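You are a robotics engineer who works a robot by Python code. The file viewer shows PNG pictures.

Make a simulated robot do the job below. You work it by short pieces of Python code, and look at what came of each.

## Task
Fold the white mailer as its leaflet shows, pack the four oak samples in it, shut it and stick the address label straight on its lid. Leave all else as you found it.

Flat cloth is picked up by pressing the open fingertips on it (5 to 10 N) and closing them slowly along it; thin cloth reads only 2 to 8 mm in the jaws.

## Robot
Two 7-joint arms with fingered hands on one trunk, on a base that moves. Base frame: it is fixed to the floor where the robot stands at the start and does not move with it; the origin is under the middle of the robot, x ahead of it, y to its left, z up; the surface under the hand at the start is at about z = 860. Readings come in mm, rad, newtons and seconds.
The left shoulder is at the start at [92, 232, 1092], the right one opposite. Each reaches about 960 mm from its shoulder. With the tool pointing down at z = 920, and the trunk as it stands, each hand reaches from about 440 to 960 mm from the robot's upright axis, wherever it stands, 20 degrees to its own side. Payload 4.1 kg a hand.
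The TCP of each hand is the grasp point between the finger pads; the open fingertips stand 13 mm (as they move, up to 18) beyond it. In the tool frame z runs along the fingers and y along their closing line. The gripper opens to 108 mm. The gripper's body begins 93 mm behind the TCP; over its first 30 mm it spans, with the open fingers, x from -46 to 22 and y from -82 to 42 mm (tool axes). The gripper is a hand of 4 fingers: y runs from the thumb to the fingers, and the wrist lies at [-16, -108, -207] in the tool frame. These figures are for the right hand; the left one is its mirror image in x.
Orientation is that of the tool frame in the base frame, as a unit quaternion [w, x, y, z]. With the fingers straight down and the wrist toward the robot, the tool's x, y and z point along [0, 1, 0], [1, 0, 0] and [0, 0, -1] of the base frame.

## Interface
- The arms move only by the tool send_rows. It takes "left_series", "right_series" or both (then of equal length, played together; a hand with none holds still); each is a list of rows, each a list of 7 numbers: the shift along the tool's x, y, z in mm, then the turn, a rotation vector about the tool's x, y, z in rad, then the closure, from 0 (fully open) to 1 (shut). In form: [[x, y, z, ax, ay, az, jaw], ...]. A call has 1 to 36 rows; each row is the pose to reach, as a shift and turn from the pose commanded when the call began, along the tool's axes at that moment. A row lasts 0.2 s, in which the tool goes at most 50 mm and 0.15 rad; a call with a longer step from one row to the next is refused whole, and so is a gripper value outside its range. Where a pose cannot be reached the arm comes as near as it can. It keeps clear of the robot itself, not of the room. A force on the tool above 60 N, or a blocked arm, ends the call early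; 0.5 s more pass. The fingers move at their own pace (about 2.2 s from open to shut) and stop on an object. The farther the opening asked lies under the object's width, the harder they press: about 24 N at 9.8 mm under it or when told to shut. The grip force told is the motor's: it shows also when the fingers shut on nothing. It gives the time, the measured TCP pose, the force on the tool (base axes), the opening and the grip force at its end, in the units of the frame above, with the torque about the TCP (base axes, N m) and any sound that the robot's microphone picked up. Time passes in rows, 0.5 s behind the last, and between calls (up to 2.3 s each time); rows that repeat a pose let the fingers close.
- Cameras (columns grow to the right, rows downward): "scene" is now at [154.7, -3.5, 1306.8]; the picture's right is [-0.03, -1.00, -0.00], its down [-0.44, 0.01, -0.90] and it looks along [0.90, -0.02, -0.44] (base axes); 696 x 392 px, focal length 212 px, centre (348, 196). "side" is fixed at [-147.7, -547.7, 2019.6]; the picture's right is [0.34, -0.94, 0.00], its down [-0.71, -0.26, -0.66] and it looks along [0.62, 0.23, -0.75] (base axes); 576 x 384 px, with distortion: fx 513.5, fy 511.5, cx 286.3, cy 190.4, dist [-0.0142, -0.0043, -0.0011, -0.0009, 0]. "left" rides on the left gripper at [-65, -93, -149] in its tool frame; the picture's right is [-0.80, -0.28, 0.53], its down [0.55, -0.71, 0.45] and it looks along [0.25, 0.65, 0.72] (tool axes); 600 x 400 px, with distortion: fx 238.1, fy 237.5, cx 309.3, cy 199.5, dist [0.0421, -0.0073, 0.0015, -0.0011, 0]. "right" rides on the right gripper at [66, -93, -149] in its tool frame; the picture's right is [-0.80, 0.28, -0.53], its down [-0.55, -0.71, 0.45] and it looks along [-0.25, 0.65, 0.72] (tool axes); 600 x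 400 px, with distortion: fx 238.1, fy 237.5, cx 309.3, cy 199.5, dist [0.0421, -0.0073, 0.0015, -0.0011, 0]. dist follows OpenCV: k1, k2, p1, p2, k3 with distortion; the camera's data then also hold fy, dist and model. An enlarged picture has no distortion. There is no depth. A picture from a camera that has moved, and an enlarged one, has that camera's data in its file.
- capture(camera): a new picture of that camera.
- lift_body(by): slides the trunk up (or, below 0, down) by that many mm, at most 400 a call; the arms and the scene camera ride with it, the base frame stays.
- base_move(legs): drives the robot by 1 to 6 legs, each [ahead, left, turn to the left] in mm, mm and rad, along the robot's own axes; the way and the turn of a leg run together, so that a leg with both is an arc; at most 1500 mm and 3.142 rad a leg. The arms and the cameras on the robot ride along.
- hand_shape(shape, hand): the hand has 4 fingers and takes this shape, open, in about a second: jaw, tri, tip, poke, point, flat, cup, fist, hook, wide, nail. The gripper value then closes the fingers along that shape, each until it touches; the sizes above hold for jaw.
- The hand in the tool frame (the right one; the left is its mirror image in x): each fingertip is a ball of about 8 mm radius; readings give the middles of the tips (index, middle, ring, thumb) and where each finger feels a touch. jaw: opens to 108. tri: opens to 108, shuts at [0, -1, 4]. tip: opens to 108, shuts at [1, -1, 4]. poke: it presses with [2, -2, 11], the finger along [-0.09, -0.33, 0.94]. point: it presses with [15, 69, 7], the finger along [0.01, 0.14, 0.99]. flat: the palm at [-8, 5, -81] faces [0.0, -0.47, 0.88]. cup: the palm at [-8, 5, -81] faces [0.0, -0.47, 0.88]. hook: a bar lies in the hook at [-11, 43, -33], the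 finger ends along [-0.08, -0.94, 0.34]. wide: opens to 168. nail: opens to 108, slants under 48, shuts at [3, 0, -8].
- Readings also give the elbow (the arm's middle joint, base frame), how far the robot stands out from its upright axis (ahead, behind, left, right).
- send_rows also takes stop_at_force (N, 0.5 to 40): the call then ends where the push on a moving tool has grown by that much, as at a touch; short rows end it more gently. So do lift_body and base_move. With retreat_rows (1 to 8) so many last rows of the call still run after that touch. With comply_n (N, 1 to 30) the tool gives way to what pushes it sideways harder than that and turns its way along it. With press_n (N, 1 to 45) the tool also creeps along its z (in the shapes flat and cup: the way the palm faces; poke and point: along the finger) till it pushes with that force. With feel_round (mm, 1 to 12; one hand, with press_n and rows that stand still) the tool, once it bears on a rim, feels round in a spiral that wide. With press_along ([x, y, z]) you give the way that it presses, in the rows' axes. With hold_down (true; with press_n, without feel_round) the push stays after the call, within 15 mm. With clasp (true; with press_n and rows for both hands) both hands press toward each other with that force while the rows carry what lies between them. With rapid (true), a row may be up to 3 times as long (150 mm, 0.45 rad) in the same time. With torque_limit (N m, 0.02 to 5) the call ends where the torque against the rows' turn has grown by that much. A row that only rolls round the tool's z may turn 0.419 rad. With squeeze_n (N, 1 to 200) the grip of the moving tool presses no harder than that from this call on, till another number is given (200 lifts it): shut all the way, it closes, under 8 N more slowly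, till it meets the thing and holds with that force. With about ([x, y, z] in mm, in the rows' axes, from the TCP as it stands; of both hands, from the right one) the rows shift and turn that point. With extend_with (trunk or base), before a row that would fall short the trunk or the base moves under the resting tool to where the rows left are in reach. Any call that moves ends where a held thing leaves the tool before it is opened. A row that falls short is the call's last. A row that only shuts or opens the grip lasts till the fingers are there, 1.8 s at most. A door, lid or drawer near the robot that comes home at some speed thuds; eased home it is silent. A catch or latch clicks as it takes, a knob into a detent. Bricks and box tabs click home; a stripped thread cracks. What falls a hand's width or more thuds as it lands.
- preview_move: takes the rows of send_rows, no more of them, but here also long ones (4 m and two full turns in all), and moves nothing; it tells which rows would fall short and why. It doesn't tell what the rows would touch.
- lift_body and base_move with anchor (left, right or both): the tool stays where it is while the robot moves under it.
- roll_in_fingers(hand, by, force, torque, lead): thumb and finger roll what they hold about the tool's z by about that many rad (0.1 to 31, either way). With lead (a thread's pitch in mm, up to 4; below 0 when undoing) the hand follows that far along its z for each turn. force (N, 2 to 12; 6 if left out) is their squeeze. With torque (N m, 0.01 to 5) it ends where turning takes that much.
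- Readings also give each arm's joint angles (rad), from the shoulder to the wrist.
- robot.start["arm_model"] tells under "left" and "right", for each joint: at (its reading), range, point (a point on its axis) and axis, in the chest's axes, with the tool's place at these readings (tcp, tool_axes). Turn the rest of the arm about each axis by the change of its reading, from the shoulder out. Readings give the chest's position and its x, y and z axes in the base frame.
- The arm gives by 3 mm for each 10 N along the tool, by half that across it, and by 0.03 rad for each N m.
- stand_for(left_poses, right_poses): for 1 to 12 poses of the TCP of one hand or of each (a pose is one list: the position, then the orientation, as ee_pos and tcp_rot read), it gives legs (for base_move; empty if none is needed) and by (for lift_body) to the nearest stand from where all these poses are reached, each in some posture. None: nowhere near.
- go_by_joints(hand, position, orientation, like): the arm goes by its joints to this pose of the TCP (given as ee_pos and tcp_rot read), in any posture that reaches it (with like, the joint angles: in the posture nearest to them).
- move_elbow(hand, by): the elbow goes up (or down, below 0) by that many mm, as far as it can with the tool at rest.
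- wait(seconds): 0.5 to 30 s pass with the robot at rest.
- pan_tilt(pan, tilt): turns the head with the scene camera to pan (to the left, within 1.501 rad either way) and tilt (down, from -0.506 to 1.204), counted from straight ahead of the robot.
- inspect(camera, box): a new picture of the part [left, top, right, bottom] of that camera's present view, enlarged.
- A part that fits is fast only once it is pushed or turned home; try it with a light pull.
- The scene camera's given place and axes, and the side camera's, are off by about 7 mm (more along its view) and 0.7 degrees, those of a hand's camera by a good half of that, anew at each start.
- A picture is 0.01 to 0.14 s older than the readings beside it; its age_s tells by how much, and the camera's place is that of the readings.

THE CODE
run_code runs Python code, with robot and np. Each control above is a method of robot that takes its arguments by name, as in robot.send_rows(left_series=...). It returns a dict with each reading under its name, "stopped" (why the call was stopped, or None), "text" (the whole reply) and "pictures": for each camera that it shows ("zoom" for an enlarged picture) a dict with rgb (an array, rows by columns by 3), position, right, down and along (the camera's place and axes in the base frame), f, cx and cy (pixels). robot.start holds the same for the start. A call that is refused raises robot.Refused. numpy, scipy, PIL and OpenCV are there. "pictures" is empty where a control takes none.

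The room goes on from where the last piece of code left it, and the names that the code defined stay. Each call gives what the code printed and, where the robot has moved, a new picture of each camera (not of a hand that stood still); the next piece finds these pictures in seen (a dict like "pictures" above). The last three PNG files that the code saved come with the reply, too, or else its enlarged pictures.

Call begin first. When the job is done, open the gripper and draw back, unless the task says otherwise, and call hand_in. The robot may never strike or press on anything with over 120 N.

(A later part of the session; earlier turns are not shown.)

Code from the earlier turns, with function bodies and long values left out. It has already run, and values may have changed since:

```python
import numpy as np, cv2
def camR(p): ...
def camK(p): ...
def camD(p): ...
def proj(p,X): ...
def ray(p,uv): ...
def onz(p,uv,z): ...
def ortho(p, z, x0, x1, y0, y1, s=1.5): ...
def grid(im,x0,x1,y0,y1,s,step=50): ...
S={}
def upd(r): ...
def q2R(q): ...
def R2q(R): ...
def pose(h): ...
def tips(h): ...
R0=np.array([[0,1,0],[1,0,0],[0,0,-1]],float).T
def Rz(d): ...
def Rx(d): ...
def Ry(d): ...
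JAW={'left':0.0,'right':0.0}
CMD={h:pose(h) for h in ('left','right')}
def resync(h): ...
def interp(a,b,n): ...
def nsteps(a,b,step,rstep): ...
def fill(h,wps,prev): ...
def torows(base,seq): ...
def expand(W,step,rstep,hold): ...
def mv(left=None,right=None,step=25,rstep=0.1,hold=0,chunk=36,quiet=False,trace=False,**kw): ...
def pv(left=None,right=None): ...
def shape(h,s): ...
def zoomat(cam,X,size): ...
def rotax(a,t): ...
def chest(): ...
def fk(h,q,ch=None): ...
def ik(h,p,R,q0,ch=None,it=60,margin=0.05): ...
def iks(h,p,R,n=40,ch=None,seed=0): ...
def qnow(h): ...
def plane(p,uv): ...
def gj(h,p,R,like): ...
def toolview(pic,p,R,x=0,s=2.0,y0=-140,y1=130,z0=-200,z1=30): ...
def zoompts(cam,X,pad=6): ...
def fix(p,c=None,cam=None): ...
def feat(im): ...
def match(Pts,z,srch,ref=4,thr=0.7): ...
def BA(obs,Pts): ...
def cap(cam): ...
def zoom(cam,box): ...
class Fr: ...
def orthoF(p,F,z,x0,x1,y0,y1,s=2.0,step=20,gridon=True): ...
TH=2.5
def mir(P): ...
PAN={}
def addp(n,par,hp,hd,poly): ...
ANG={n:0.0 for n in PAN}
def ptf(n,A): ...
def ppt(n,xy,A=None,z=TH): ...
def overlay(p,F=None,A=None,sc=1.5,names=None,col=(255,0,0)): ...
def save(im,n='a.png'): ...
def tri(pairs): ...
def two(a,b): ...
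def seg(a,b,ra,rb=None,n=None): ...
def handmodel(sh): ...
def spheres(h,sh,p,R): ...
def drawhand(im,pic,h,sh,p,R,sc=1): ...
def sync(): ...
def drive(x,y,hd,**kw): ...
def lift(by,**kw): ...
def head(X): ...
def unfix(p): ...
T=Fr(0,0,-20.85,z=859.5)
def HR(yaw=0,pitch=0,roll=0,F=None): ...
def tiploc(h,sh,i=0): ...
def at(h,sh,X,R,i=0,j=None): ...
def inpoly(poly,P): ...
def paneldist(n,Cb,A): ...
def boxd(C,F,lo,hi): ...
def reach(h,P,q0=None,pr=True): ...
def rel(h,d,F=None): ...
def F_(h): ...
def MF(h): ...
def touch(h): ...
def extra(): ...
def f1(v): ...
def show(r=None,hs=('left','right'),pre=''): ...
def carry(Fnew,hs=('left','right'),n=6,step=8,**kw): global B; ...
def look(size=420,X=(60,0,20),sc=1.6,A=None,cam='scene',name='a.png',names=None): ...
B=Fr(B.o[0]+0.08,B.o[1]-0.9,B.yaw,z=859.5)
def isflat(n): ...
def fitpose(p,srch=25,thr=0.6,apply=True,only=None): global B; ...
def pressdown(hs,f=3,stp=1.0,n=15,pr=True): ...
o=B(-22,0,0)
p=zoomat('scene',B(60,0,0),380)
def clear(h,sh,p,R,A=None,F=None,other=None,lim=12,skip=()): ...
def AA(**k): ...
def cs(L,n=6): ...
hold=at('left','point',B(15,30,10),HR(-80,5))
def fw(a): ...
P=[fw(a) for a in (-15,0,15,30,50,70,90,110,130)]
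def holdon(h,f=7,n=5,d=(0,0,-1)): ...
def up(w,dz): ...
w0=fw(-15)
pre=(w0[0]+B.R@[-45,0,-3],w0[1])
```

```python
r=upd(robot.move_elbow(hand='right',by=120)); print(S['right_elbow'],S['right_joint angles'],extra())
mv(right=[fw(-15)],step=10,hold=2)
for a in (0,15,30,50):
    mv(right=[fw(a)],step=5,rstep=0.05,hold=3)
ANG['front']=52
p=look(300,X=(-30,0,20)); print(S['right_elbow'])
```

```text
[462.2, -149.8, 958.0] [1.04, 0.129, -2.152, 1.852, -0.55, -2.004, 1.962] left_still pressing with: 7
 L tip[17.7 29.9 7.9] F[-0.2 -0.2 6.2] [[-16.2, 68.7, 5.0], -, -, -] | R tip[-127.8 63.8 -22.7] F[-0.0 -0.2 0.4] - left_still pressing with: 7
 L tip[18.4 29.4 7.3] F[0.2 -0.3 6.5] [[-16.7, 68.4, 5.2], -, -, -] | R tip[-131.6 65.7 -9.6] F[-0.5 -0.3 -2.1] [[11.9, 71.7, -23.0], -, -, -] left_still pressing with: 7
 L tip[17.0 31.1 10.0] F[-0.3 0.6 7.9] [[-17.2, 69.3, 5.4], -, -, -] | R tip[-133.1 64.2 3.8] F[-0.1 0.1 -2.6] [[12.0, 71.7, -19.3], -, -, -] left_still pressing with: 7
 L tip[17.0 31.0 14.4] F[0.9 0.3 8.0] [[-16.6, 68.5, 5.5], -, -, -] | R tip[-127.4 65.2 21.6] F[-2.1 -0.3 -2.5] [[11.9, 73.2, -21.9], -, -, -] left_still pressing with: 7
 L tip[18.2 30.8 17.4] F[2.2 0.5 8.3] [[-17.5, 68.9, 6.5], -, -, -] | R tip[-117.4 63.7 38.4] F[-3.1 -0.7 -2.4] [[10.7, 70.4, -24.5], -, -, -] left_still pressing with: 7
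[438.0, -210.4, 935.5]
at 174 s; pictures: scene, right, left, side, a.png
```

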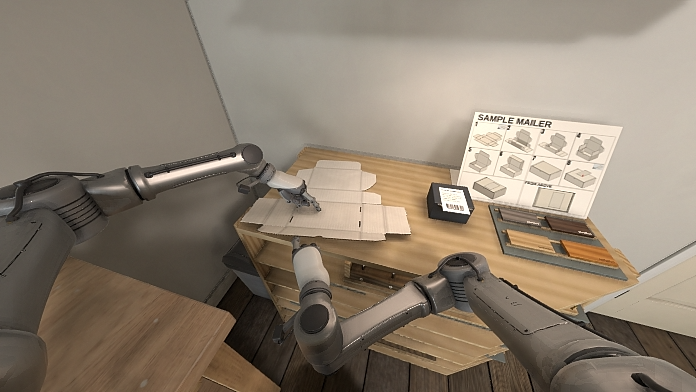

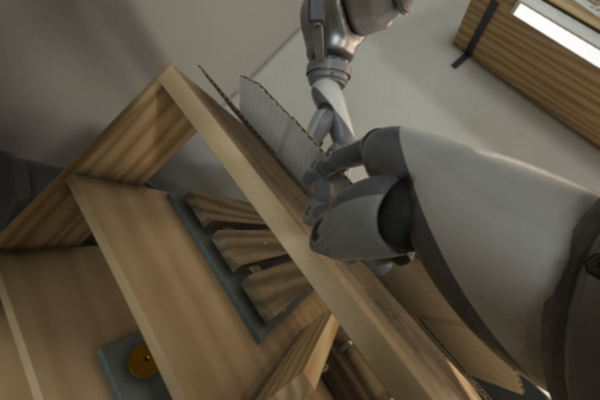

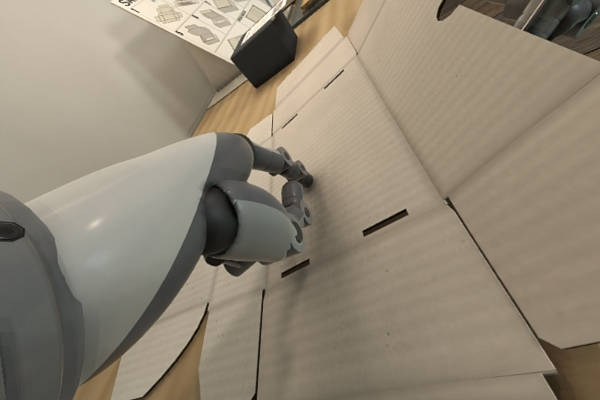

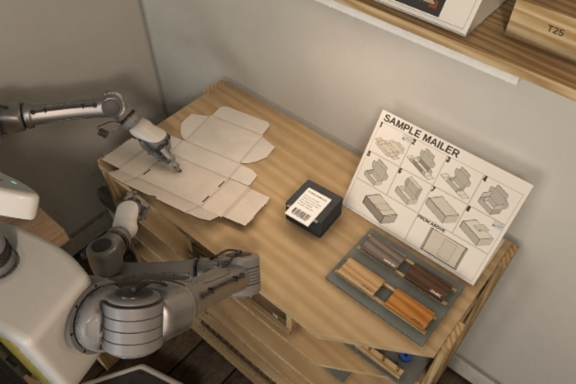

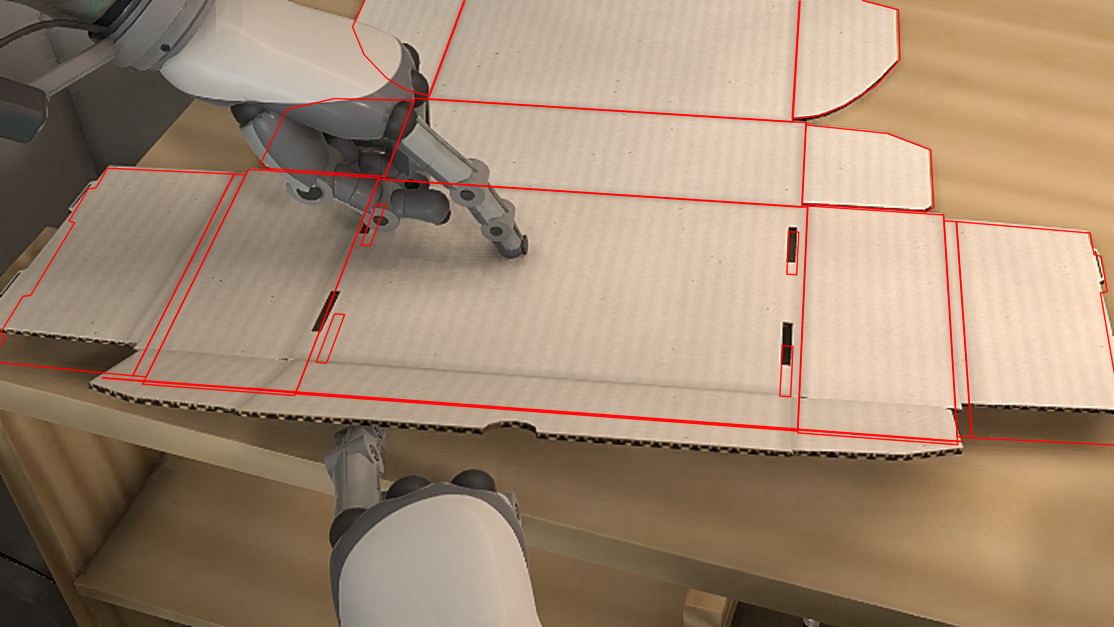

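```python
holdon('left',18,n=10)
mv(right=[fw(50)],hold=3)
for a in (65,80,95):
    mv(right=[fw(a)],step=5,rstep=0.05,hold=3)
ANG['front']=95
p=look(300,X=(-30,0,20)); print(S['right_elbow'])
```

```text
hold L tip[18.1 31.5 11.2] F[1.4 3.0 14.1] [[-17.8, 70.5, 4.9], -, -, -] | R tip[-119.8 64.7 36.6] F[-1.4 -0.5 -4.5] [[12.5, 72.8, -18.6], -, -, -] left_still pressing with: 18
 L tip[17.9 30.4 11.1] F[0.5 2.9 15.8] [[-16.7, 70.6, 4.4], -, -, -] | R tip[-119.4 64.4 36.2] F[-2.1 -0.1 -4.7] [[11.3, 73.9, -3.2], -, -, -] left_still pressing with: 18
 L tip[16.8 31.0 8.3] F[0.8 2.7 17.2] [[-15.9, 68.7, 5.3], -, -, -] | R tip[-109.6 65.8 49.5] F[-3.0 -0.7 -4.2] [[10.8, 74.7, 2.9], -, -, -] left_still pressing with: 18
 L tip[16.9 30.6 8.4] F[0.4 2.4 18.3] [[-16.0, 68.7, 4.8], -, -, -] | R tip[-94.4 65.1 57.4] F[-4.1 -0.7 -2.7] [[11.5, 74.7, 5.0], -, -, -] left_still pressing with: 18
 L tip[18.6 29.6 9.2] F[1.3 1.2 17.2] [[-18.4, 70.5, 5.0], -, -, -] | R tip[-81.0 65.1 59.6] F[-3.6 -0.1 -1.2] [[10.9, 74.9, 5.8], -, -, -] left_still pressing with: 18
[453.5, -251.3, 975.8]
at 182 s; pictures: scene, right, left, side, a.png
```

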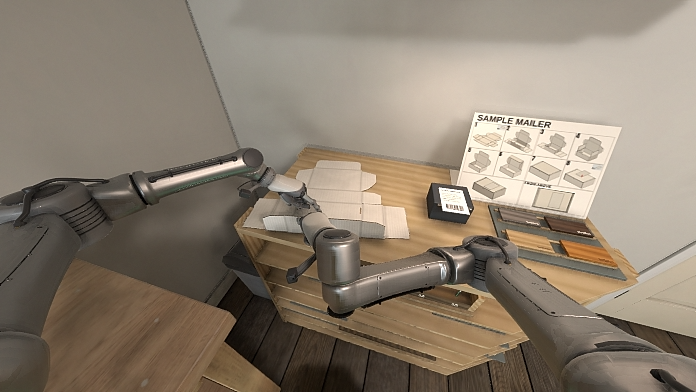

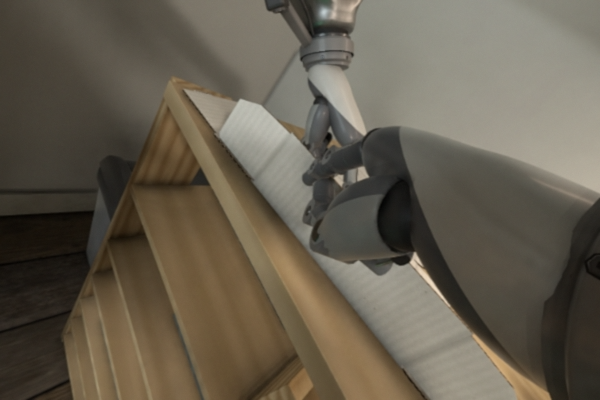

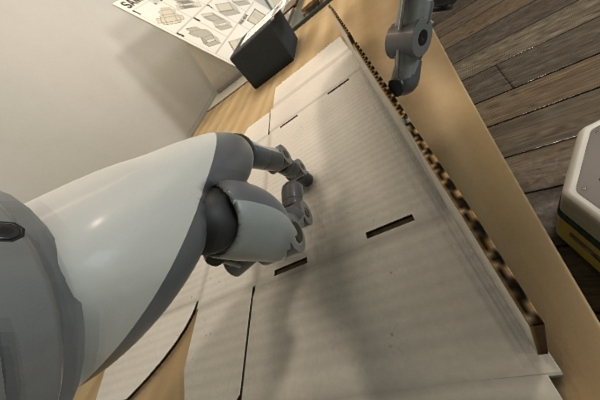

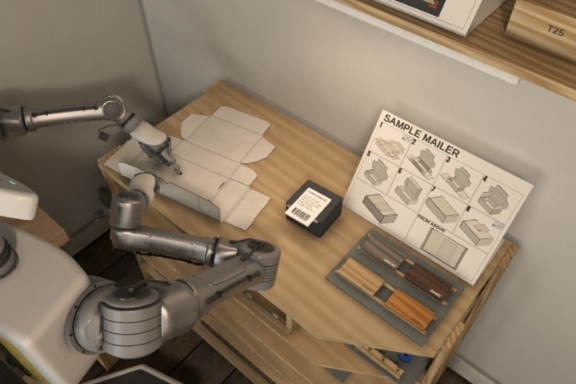

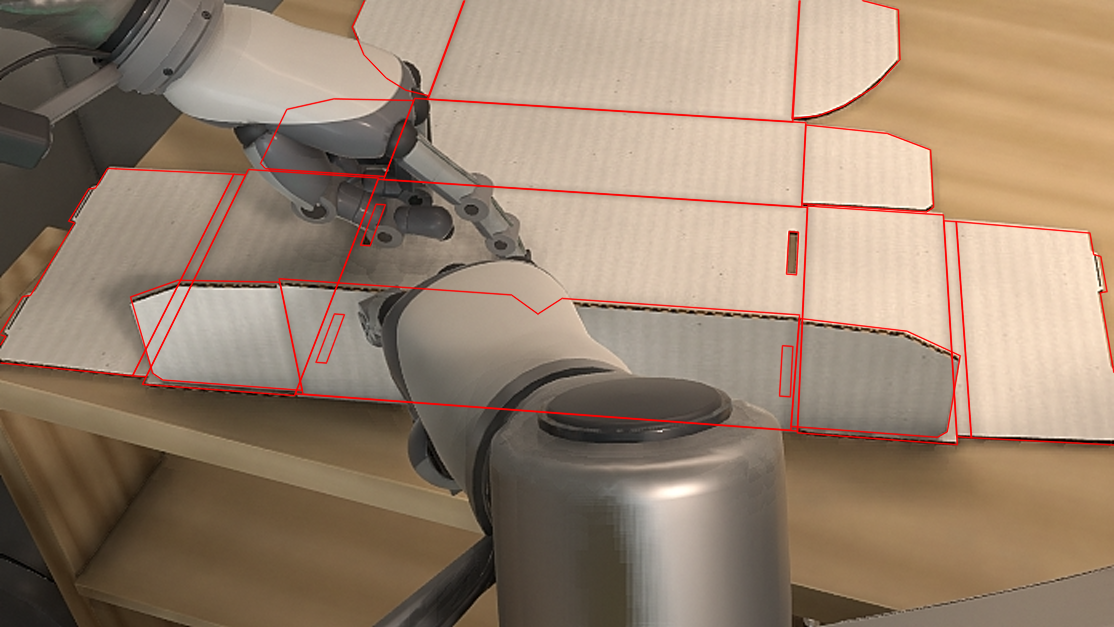

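```python
for a in (90,85,80,75,70,60):
    mv(right=[fw(a)],step=5,rstep=0.05,hold=4)
w=fw(60); mv(right=[(w[0]+B.R@[-40,-30,0],w[1])],step=15)
def fitang(p,n,xy,uv,sc=1.6,z=TH,rng=(-20,200)):
    uv=(np.array(uv,float).reshape(-1,2)+0.5)/sc-0.5; best=[]
    for a in np.arange(*rng,0.5):
        A=AA(**{n[0]:a}); best.append((np.linalg.norm(proj(p,B(ppt(n[1],xy,A,z=z)))-uv,axis=1).mean(),a))
    print(n,min(best)); return min(best)[1]
ANG['front']=70
p=look(300,X=(-30,0,20))
```

```text
L tip[18.5 29.6 9.2] F[0.5 1.5 17.7] [[-17.1, 70.5, 4.8], -, -, -] | R tip[-83.6 64.1 60.5] F[-2.4 0.1 0.2] [[12.4, 77.3, 4.2], -, -, -] left_still pressing with: 18
 L tip[18.6 29.6 9.1] F[0.9 1.7 18.0] [[-17.2, 69.8, 5.2], -, -, -] | R tip[-91.3 63.4 57.8] F[-2.0 0.5 -1.0] [[11.3, 74.9, 6.2], -, -, -] left_still pressing with: 18
 L tip[18.7 30.5 9.1] F[0.5 1.4 17.9] [[-17.3, 70.0, 5.6], -, -, -] | R tip[-94.4 65.1 58.3] F[-1.5 -0.4 -0.4] [[10.9, 76.3, 3.9], -, -, -] left_still pressing with: 18
 L tip[17.6 30.0 8.8] F[0.6 1.0 18.4] [[-17.8, 68.8, 4.9], -, -, -] | R tip[-101.0 64.2 54.3] F[-1.2 0.3 0.0] [[11.4, 72.7, 6.5], -, -, -] left_still pressing with: 18
 L tip[18.2 29.4 8.9] F[0.9 0.9 17.6] [[-17.2, 70.0, 4.9], -, -, -] | R tip[-103.0 65.4 50.5] F[-1.0 -0.1 -0.3] [[10.9, 74.4, 4.2], -, -, -] left_still pressing with: 18
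 L tip[18.2 29.4 9.0] F[0.5 1.3 17.9] [[-17.8, 69.8, 4.6], -, -, -] | R tip[-110.5 64.1 45.4] F[-0.3 0.0 0.4] - left_still pressing with: 18
 L tip[18.1 29.2 9.0] F[-0.3 0.5 18.5] [[-17.3, 69.5, 4.9], -, -, -] | R tip[-151.3 34.0 46.0] F[-1.1 0.4 -0.1] - left_still pressing with: 18
at 194 s; pictures: scene, right, side, a.png
```

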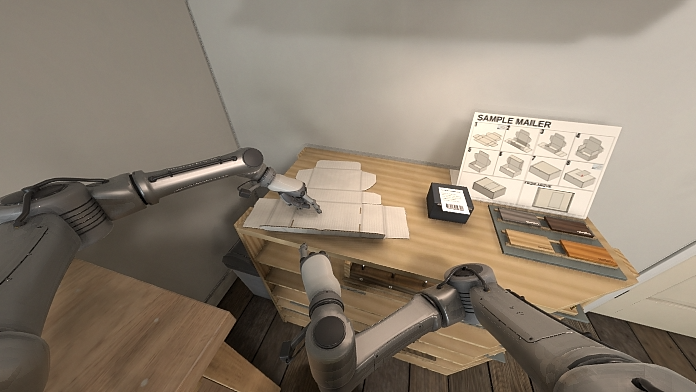

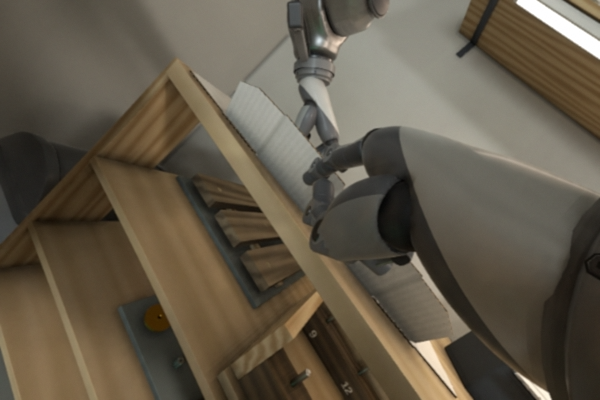

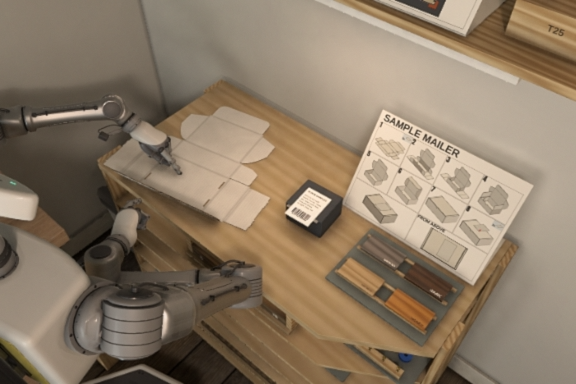

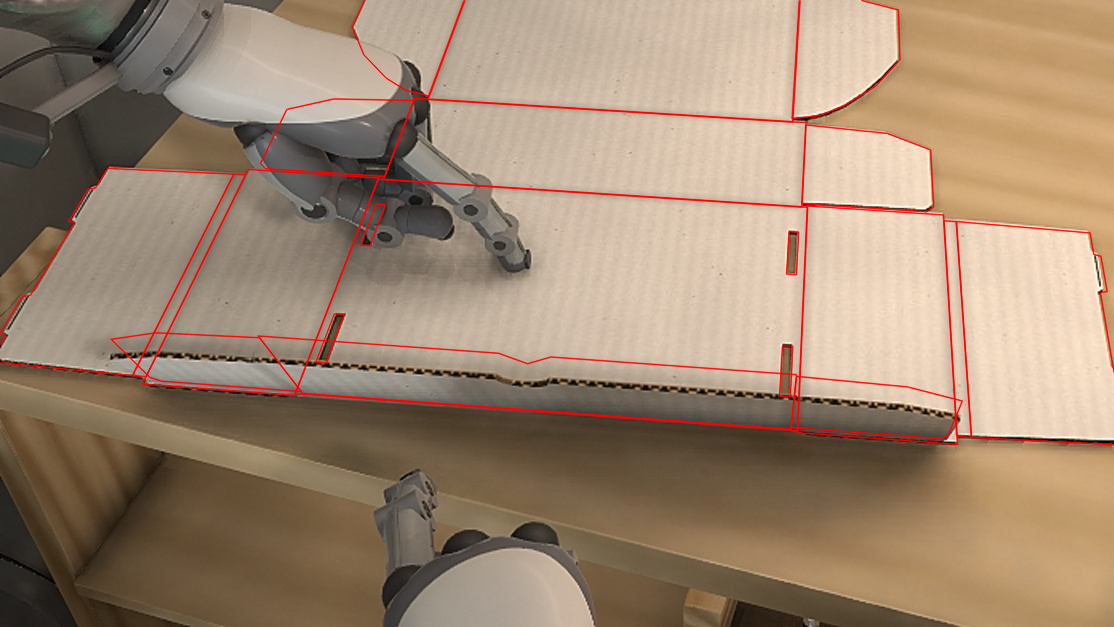

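```python
fitang(p,('front','front'),[(-145,-113)],[(793,396)])
mv(right=[fw(58),fw(75),fw(90)],step=8,rstep=0.06,hold=2)
for a in (103,115,125):
    mv(right=[fw(a)],step=5,rstep=0.05,hold=3)
ANG['front']=125; p1=look(300,X=(-30,0,20),name='b.png')
mv(right=[fw(110),fw(95),fw(80),fw(65)],step=8,rstep=0.06)
w=fw(60); mv(right=[(w[0]+B.R@[-40,-30,0],w[1])],step=15)
ANG['front']=90; p=look(300,X=(-30,0,20))
```

```text
('front', 'front') (np.float64(1.2174424917558193), np.float64(62.5))
 L tip[18.2 29.3 9.3] F[0.6 0.8 18.1] [[-16.1, 69.3, 5.3], -, -, -] | R tip[-87.9 63.4 56.9] F[-2.7 0.7 -1.3] [[10.5, 73.1, 6.2], -, -, -] left_still pressing with: 18
 L tip[17.3 30.7 9.7] F[0.4 0.7 17.7] [[-16.6, 68.9, 4.9], -, -, -] | R tip[-73.9 63.5 60.1] F[-3.7 -0.5 -0.9] [[10.6, 74.4, 5.9], -, -, -] left_still pressing with: 18
 L tip[18.0 29.1 9.1] F[0.9 0.5 17.3] [[-17.4, 69.9, 5.4], -, -, -] | R tip[-61.1 66.1 58.4] F[-3.7 -0.0 -0.2] [[11.3, 74.8, 4.8], -, -, -] left_still pressing with: 18
 L tip[18.0 29.2 9.1] F[0.8 1.1 17.9] [[-17.1, 70.2, 5.0], -, -, -] | R tip[-52.8 65.3 55.8] F[-4.2 0.4 0.9] [[11.3, 75.2, 4.9], -, -, -] left_still pressing with: 18
 L tip[18.1 29.1 9.8] F[-0.8 1.1 17.5] [[-17.4, 70.2, 4.9], -, -, -] | R tip[-107.9 63.7 49.1] F[0.3 0.0 0.3] - left_still pressing with: 18
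 L tip[18.1 30.9 10.0] F[0.2 0.1 17.8] [[-16.3, 68.9, 4.1], -, -, -] | R tip[-151.9 33.3 45.7] F[-0.9 -0.2 0.0] - left_still pressing with: 18
at 206 s; pictures: scene, right, left, side, b.png, a.png
```

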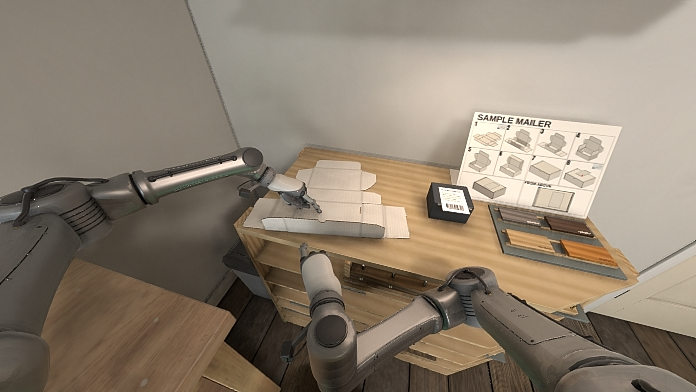

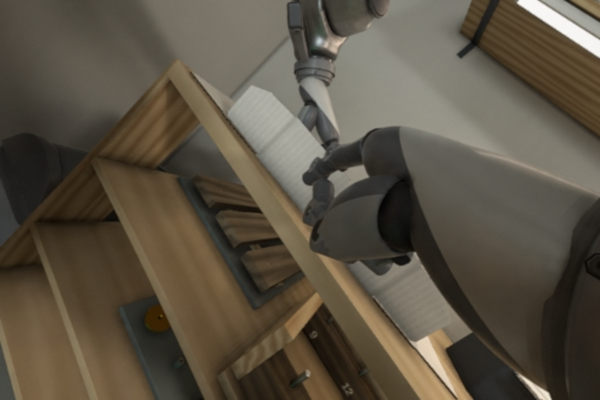

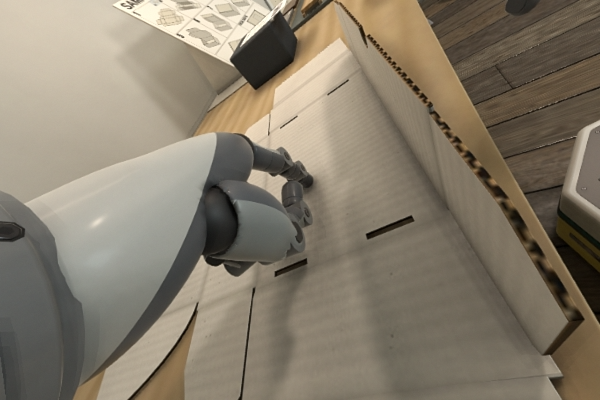

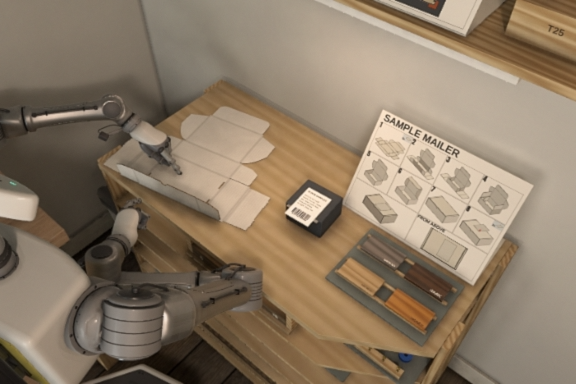

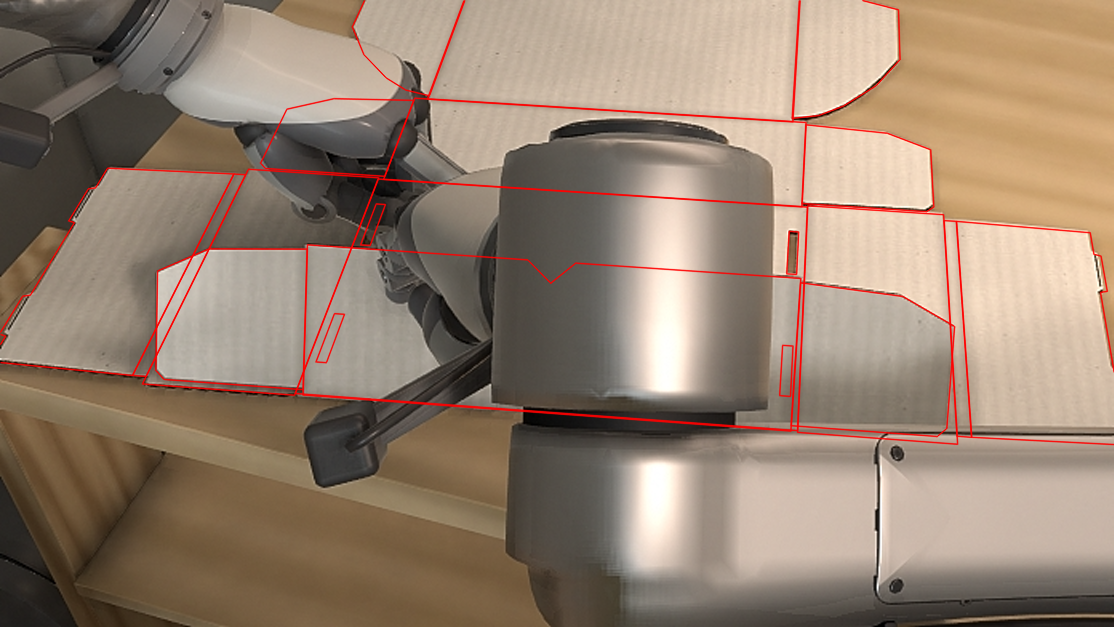

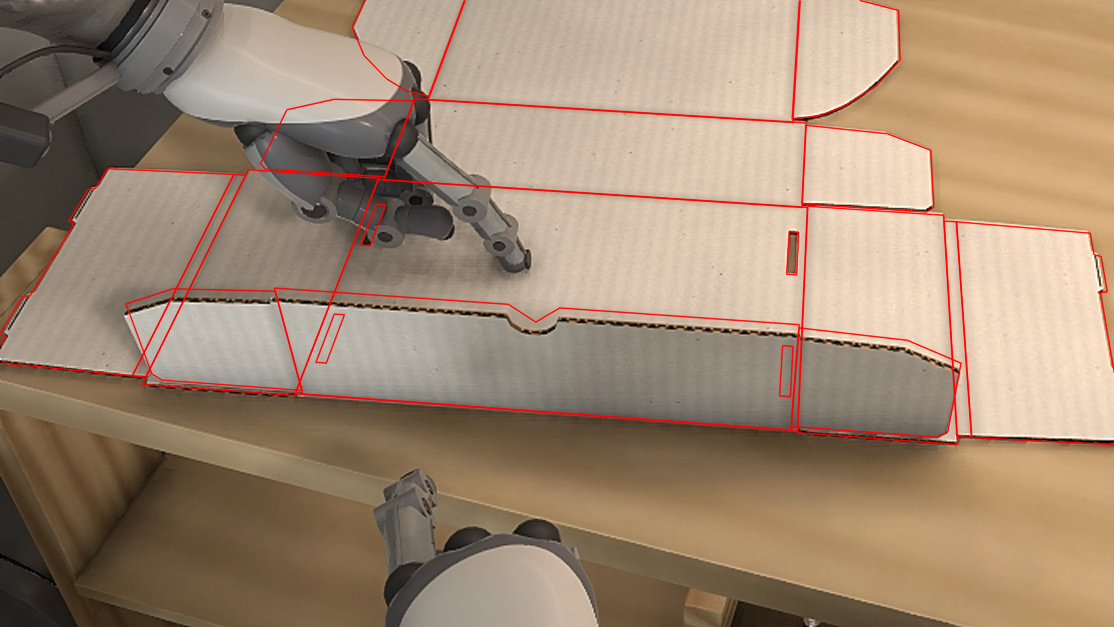

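```python
fitang(p,('front','front'),[(-145,-113)],[(799,335)])
print(cs(clear('right','point',*fw(134)[:2],A=AA(front=134),other=('left','point',*pose('left')),lim=25)))
mv(right=[fw(70),fw(85),fw(100),fw(115),fw(125),fw(133)],step=8,rstep=0.06,hold=6)
mv(right=[fw(120),fw(105),fw(90),fw(75)],step=8,rstep=0.06)
w=fw(75); mv(right=[(w[0]+B.R@[-50,-30,0],w[1])],step=15)
ANG['front']=90; p=look(300,X=(-30,0,20))
```

```text
('front', 'front') (np.float64(0.5143716033887799), np.float64(85.0))
tip0/front:1.0 f0/front:10.0
 L tip[18.4 31.0 9.8] F[0.8 0.5 18.0] [[-17.2, 69.1, 5.2], -, -, -] | R tip[-43.1 64.8 53.6] F[-4.2 0.0 1.4] [[10.9, 76.1, 4.5], -, -, -] left_still pressing with: 18
 L tip[17.8 29.9 9.5] F[0.7 1.4 18.5] [[-16.5, 68.9, 5.3], -, -, -] | R tip[-99.9 64.0 53.0] F[0.1 0.1 0.0] - left_still pressing with: 18
 L tip[17.4 29.6 9.1] F[-0.7 0.9 18.1] [[-16.9, 70.4, 5.1], -, -, -] | R tip[-149.8 33.4 53.2] F[0.8 0.3 -0.2] - left_still pressing with: 18
at 214 s; pictures: scene, right, left, side, a.png
```

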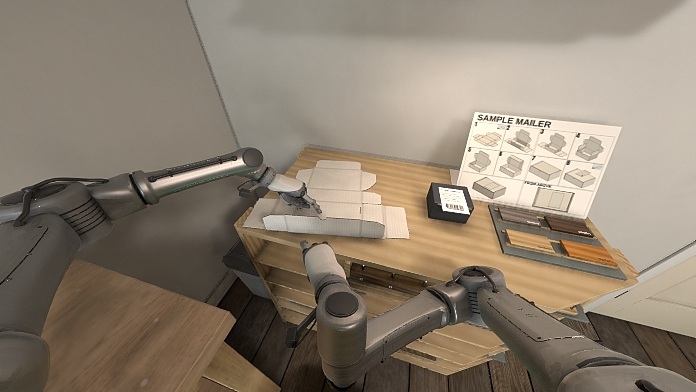

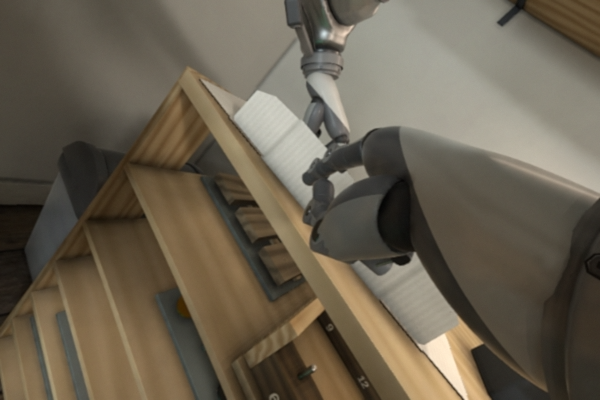

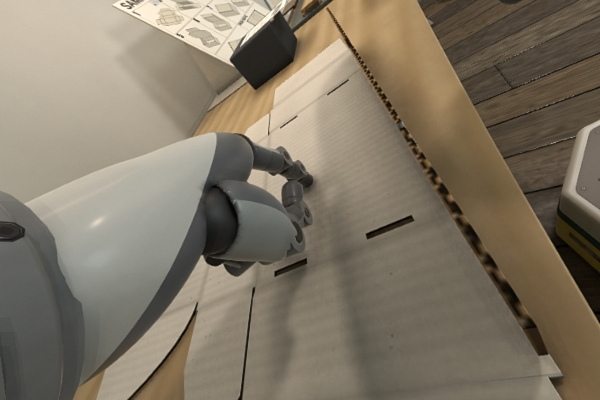

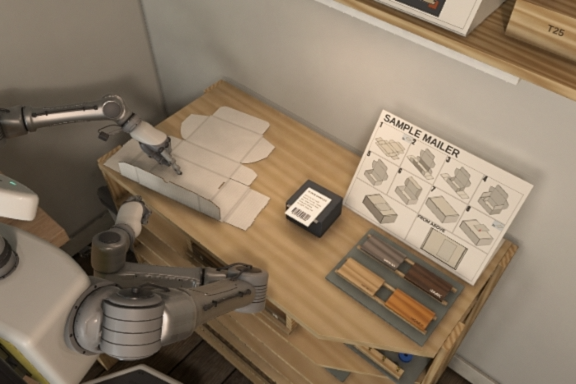

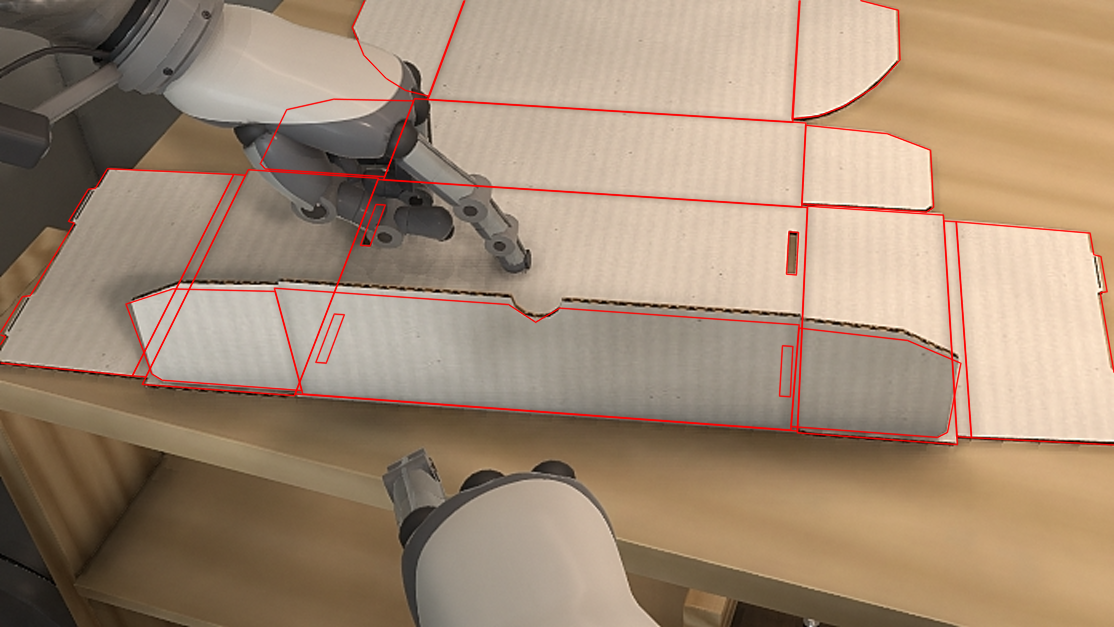

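```python
ANG['front']=fitang(p,('front','front'),[(-145,-113)],[(801,314)])
mv(left=[rel('left',[0,0,30]),rel('left',[0,120,150])],step=20,quiet=True)
mv(right=[rel('right',[0,-30,130]),(np.array([520,-120,1100.]),Rz(70)@R0)],step=30); print(S['right_elbow'],S['right_joint angles'])
pa=cap('right')
mv(right=[(np.array([500,-20,1000.]),Rz(95)@R0)],step=30); pb=cap('right')
save(np.hstack([cv2.resize(q['rgb'][:,:330],None,fx=2,fy=2,interpolation=cv2.INTER_CUBIC) for q in (pa,pb)]))
```

```text
('front', 'front') (np.float64(1.1906505803773424), np.float64(95.0))
  !! left err 10.5 0.038
  !! right err 213.3 0.939
 L tip[16.1 145.9 149.4] F[0.2 -0.7 -0.2] - | R tip[-149.5 -10.3 188.8] F[-0.2 0.6 0.1] - right hand out of reach, approached as far as the arm can: row 7 (row 7: the arm would meet the robot's body; short by 24.0 mm and 0.105 rad)
[318.5, -67.8, 842.2] [0.48, -0.157, -0.894, 2.517, -0.442, -2.0, 0.229]
  !! right err 103.5 1.334
 L tip[16.5 145.6 149.2] F[0.6 -0.3 0.7] - | R tip[-149.1 -10.7 188.6] F[0.3 0.1 0.5] - right hand out of reach, approached as far as the arm can: row 1 (row 1: the arm would meet the robot's body; short by 8.0 mm and 0.087 rad)
at 220 s; pictures: scene, right, left, side, a.png
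```

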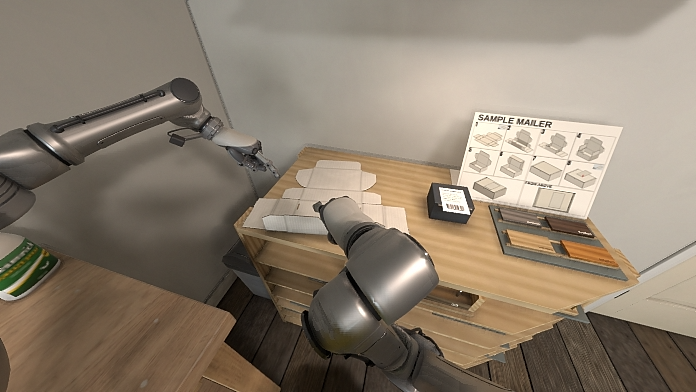

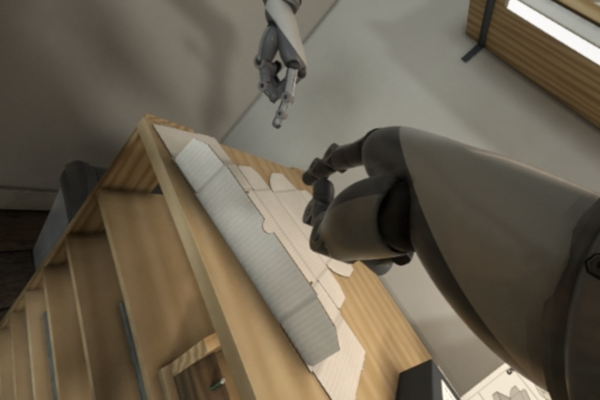

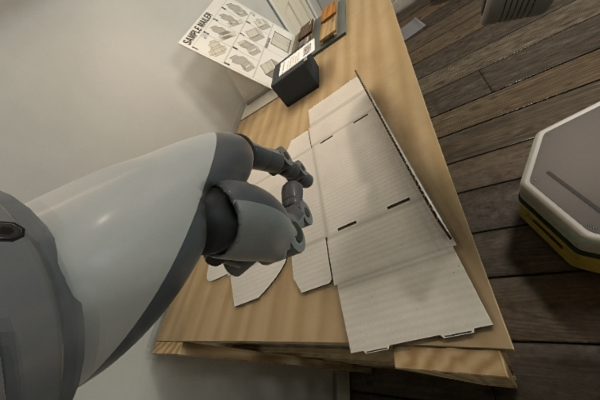

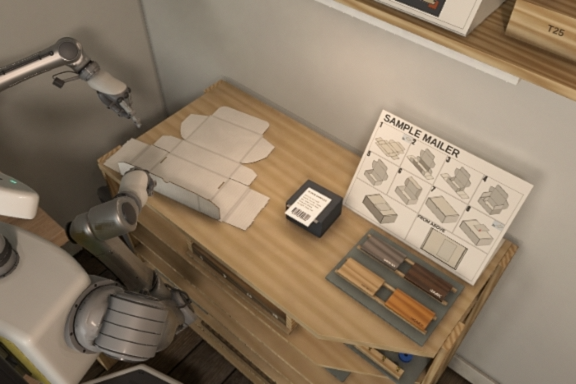

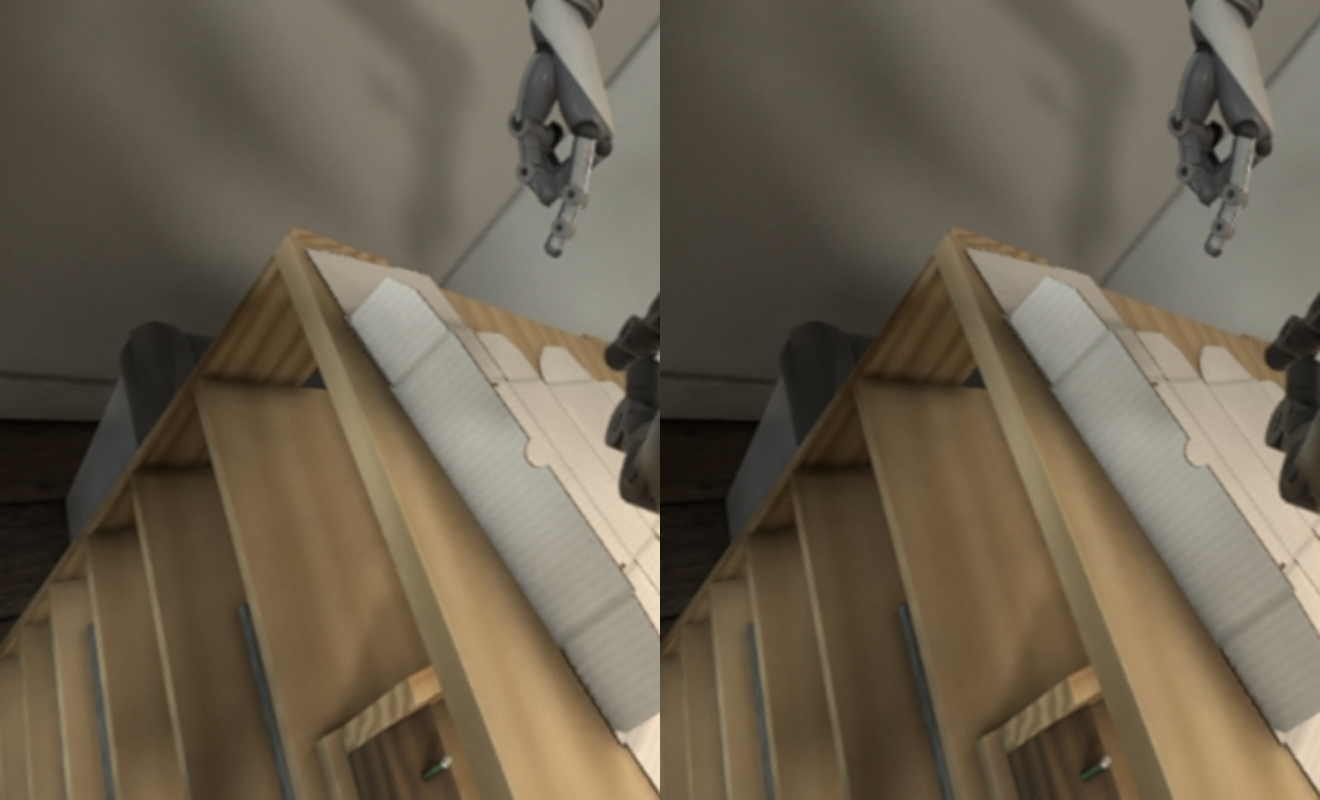

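```python
tg=(np.array([600,-120,1060.]),Rz(35)@R0)
reach('right',[tg]); pv(right=tg)
r=upd(robot.move_elbow(hand='right',by=150)); print(S['right_elbow'],S['right_joint angles'],extra())
pv(right=tg)
```

```text
ik 0.1 0.0 [ 0.77  0.63 -0.17  2.37  1.13 -1.96  0.49] elbow [ 404. -355.  986.]
right hand would fall short: row 1 (row 1: the arm would meet the robot's body; short by 217.0 mm and 0.506 rad; another posture of the arm reaches the last pose; with extend_with the robot looks for a place from which the rows are in reach)
right fingertips at the last pose, as now bent (base frame): [[647.0, -68.0, 1059.0], [600.0, -133.0, 1120.0], [608.0, -147.0, 1127.0], [622.0, -91.0, 1088.0]]
[318.5, -67.8, 842.2] [0.482, -0.157, -0.892, 2.517, -0.44, -2.002, 0.229] right hand out of reach, approached as far as the arm can: row 1
right hand would fall short: row 1 (row 1: the arm would meet the robot's body; short by 217.0 mm and 0.506 rad; another posture of the arm reaches the last pose; with extend_with the robot looks for a place from which the rows are in reach)
right fingertips at the last pose, as now bent (base frame): [[647.0, -68.0, 1059.0], [600.0, -133.0, 1120.0], [608.0, -147.0, 1127.0], [622.0, -91.0, 1088.0]]
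at 221 s; pictures: scene, side
```

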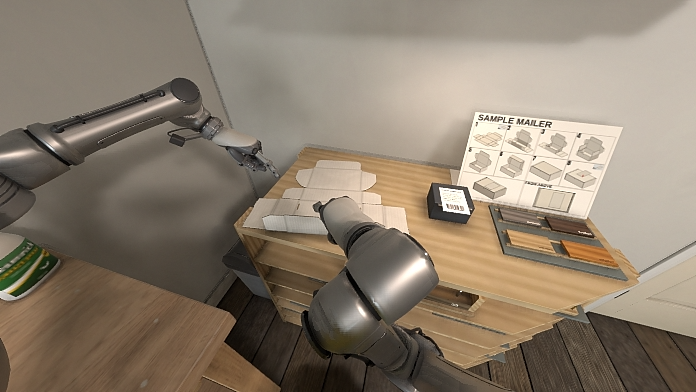

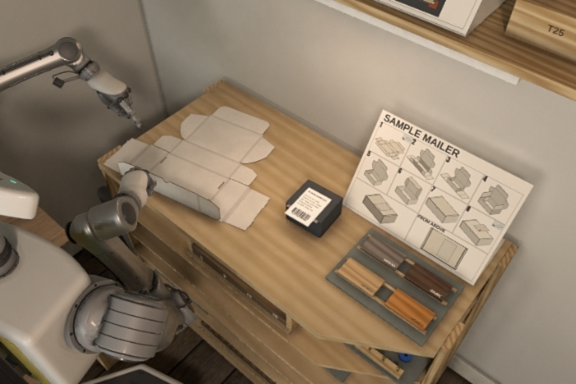

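```python
p,R=pose('right'); print(p,R,fk('right',qnow('right'))[2])
c1=[(p+[100,0,0],R)]
c2=[(p+[100,0,0],R),(p+[160,-80,0],HR(45,15)),(np.array([640,-120,1060.]),Rz(45)@R0)]
c3=[(p+[40,20,-40],R)]
for c in (c1,c2,c3): reach('right',c); pv(right=c)
```

```text
[ 521.5   78.7 1023.2] [[-0.349  0.83   0.435]
 [ 0.925  0.381  0.017]
 [-0.152  0.408 -0.9  ]] [[ 136.125  -72.612 1171.154]
 [ 139.806 -146.115 1173.668]
 [ 189.303 -129.199 1071.477]
 [ 319.591  -64.291  844.189]
 [ 331.649   -3.832  935.553]
 [ 342.609   20.781 1167.76 ]
 [ 389.344   33.958 1141.918]]
   ik 0.0 0.0 [ 0.57 -0.12 -0.64  2.29 -0.22 -1.79  0.22] elbow [353. -81. 861.]
every row is in reach
right fingertips at the last pose, as now bent (base frame): [[672.0, 119.0, 1048.0], [592.0, 65.0, 1076.0], [593.0, 50.0, 1084.0], [633.0, 102.0, 1061.0]]
   ik 0.0 0.0 [ 0.57 -0.12 -0.64  2.29 -0.22 -1.79  0.22] elbow [353. -81. 861.]
   ik 0.0 0.0 [ 0.7  -0.01 -0.15  2.17  0.42 -1.88  0.01] elbow [ 404. -128.  894.]
   ik 0.0 0.0 [ 0.81  0.55 -0.12  2.19  1.16 -1.95  0.22] elbow [ 423. -326.  983.]
every row is in reach
right fingertips at the last pose, as now bent (base frame): [[677.0, -61.0, 1059.0], [643.0, -133.0, 1120.0], [653.0, -145.0, 1127.0], [657.0, -87.0, 1088.0]]
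   ik 0.3 0.0 [ 0.41 -0.1  -0.87  2.37 -0.38 -1.77  0.29] elbow [301. -89. 830.]
every row is in reach
right fingertips at the last pose, as now bent (base frame): [[611.0, 139.0, 1007.0], [532.0, 85.0, 1036.0], [533.0, 69.0, 1044.0], [573.0, 122.0, 1021.0]]
at 221 s; pictures: scene, side
```

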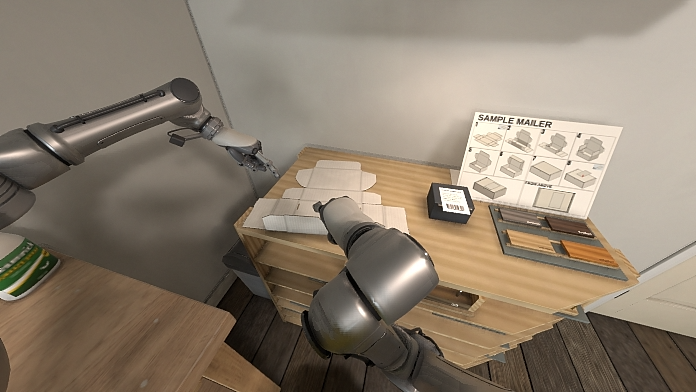

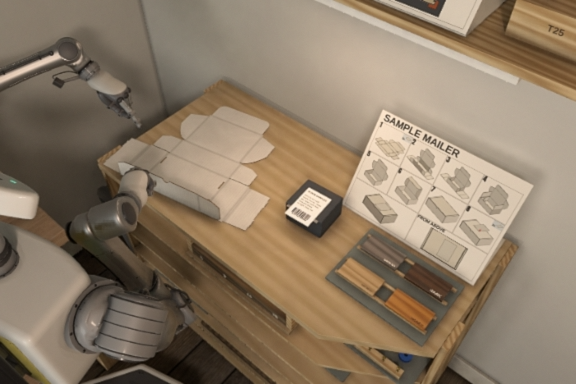

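```python
mv(right=c2,step=25); print(S['right_elbow'],S['right_joint angles'])
r=upd(robot.move_elbow(hand='right',by=150)); print(S['right_elbow'],S['right_joint angles'],extra())
pa=cap('left')
mv(left=rel('left',[-110,-20,0]),step=25); pb=cap('left'); print(S['left_elbow'])
save(np.hstack([cv2.resize(q['rgb'][:,300:],None,fx=2,fy=2,interpolation=cv2.INTER_CUBIC) for q in (pa,pb)]))
```

```text
L tip[16.6 145.4 149.3] F[0.5 0.3 -0.4] - | R tip[-16.4 -170.4 201.6] F[-0.0 0.2 0.3] - 
[403.7, -397.2, 1036.4] [0.853, 0.798, -0.3, 2.213, 1.288, -1.688, 0.323]
[362.7, -465.5, 1184.7] [1.147, 1.21, -0.815, 2.231, 1.461, -1.171, 0.417] 
 L tip[-92.8 124.5 149.9] F[-0.4 -0.5 0.5] - | R tip[-16.3 -170.9 199.7] F[-0.4 0.3 -0.6] - 
[399.7, 641.8, 1223.3]
at 227 s; pictures: scene, right, left, side, a.png
```

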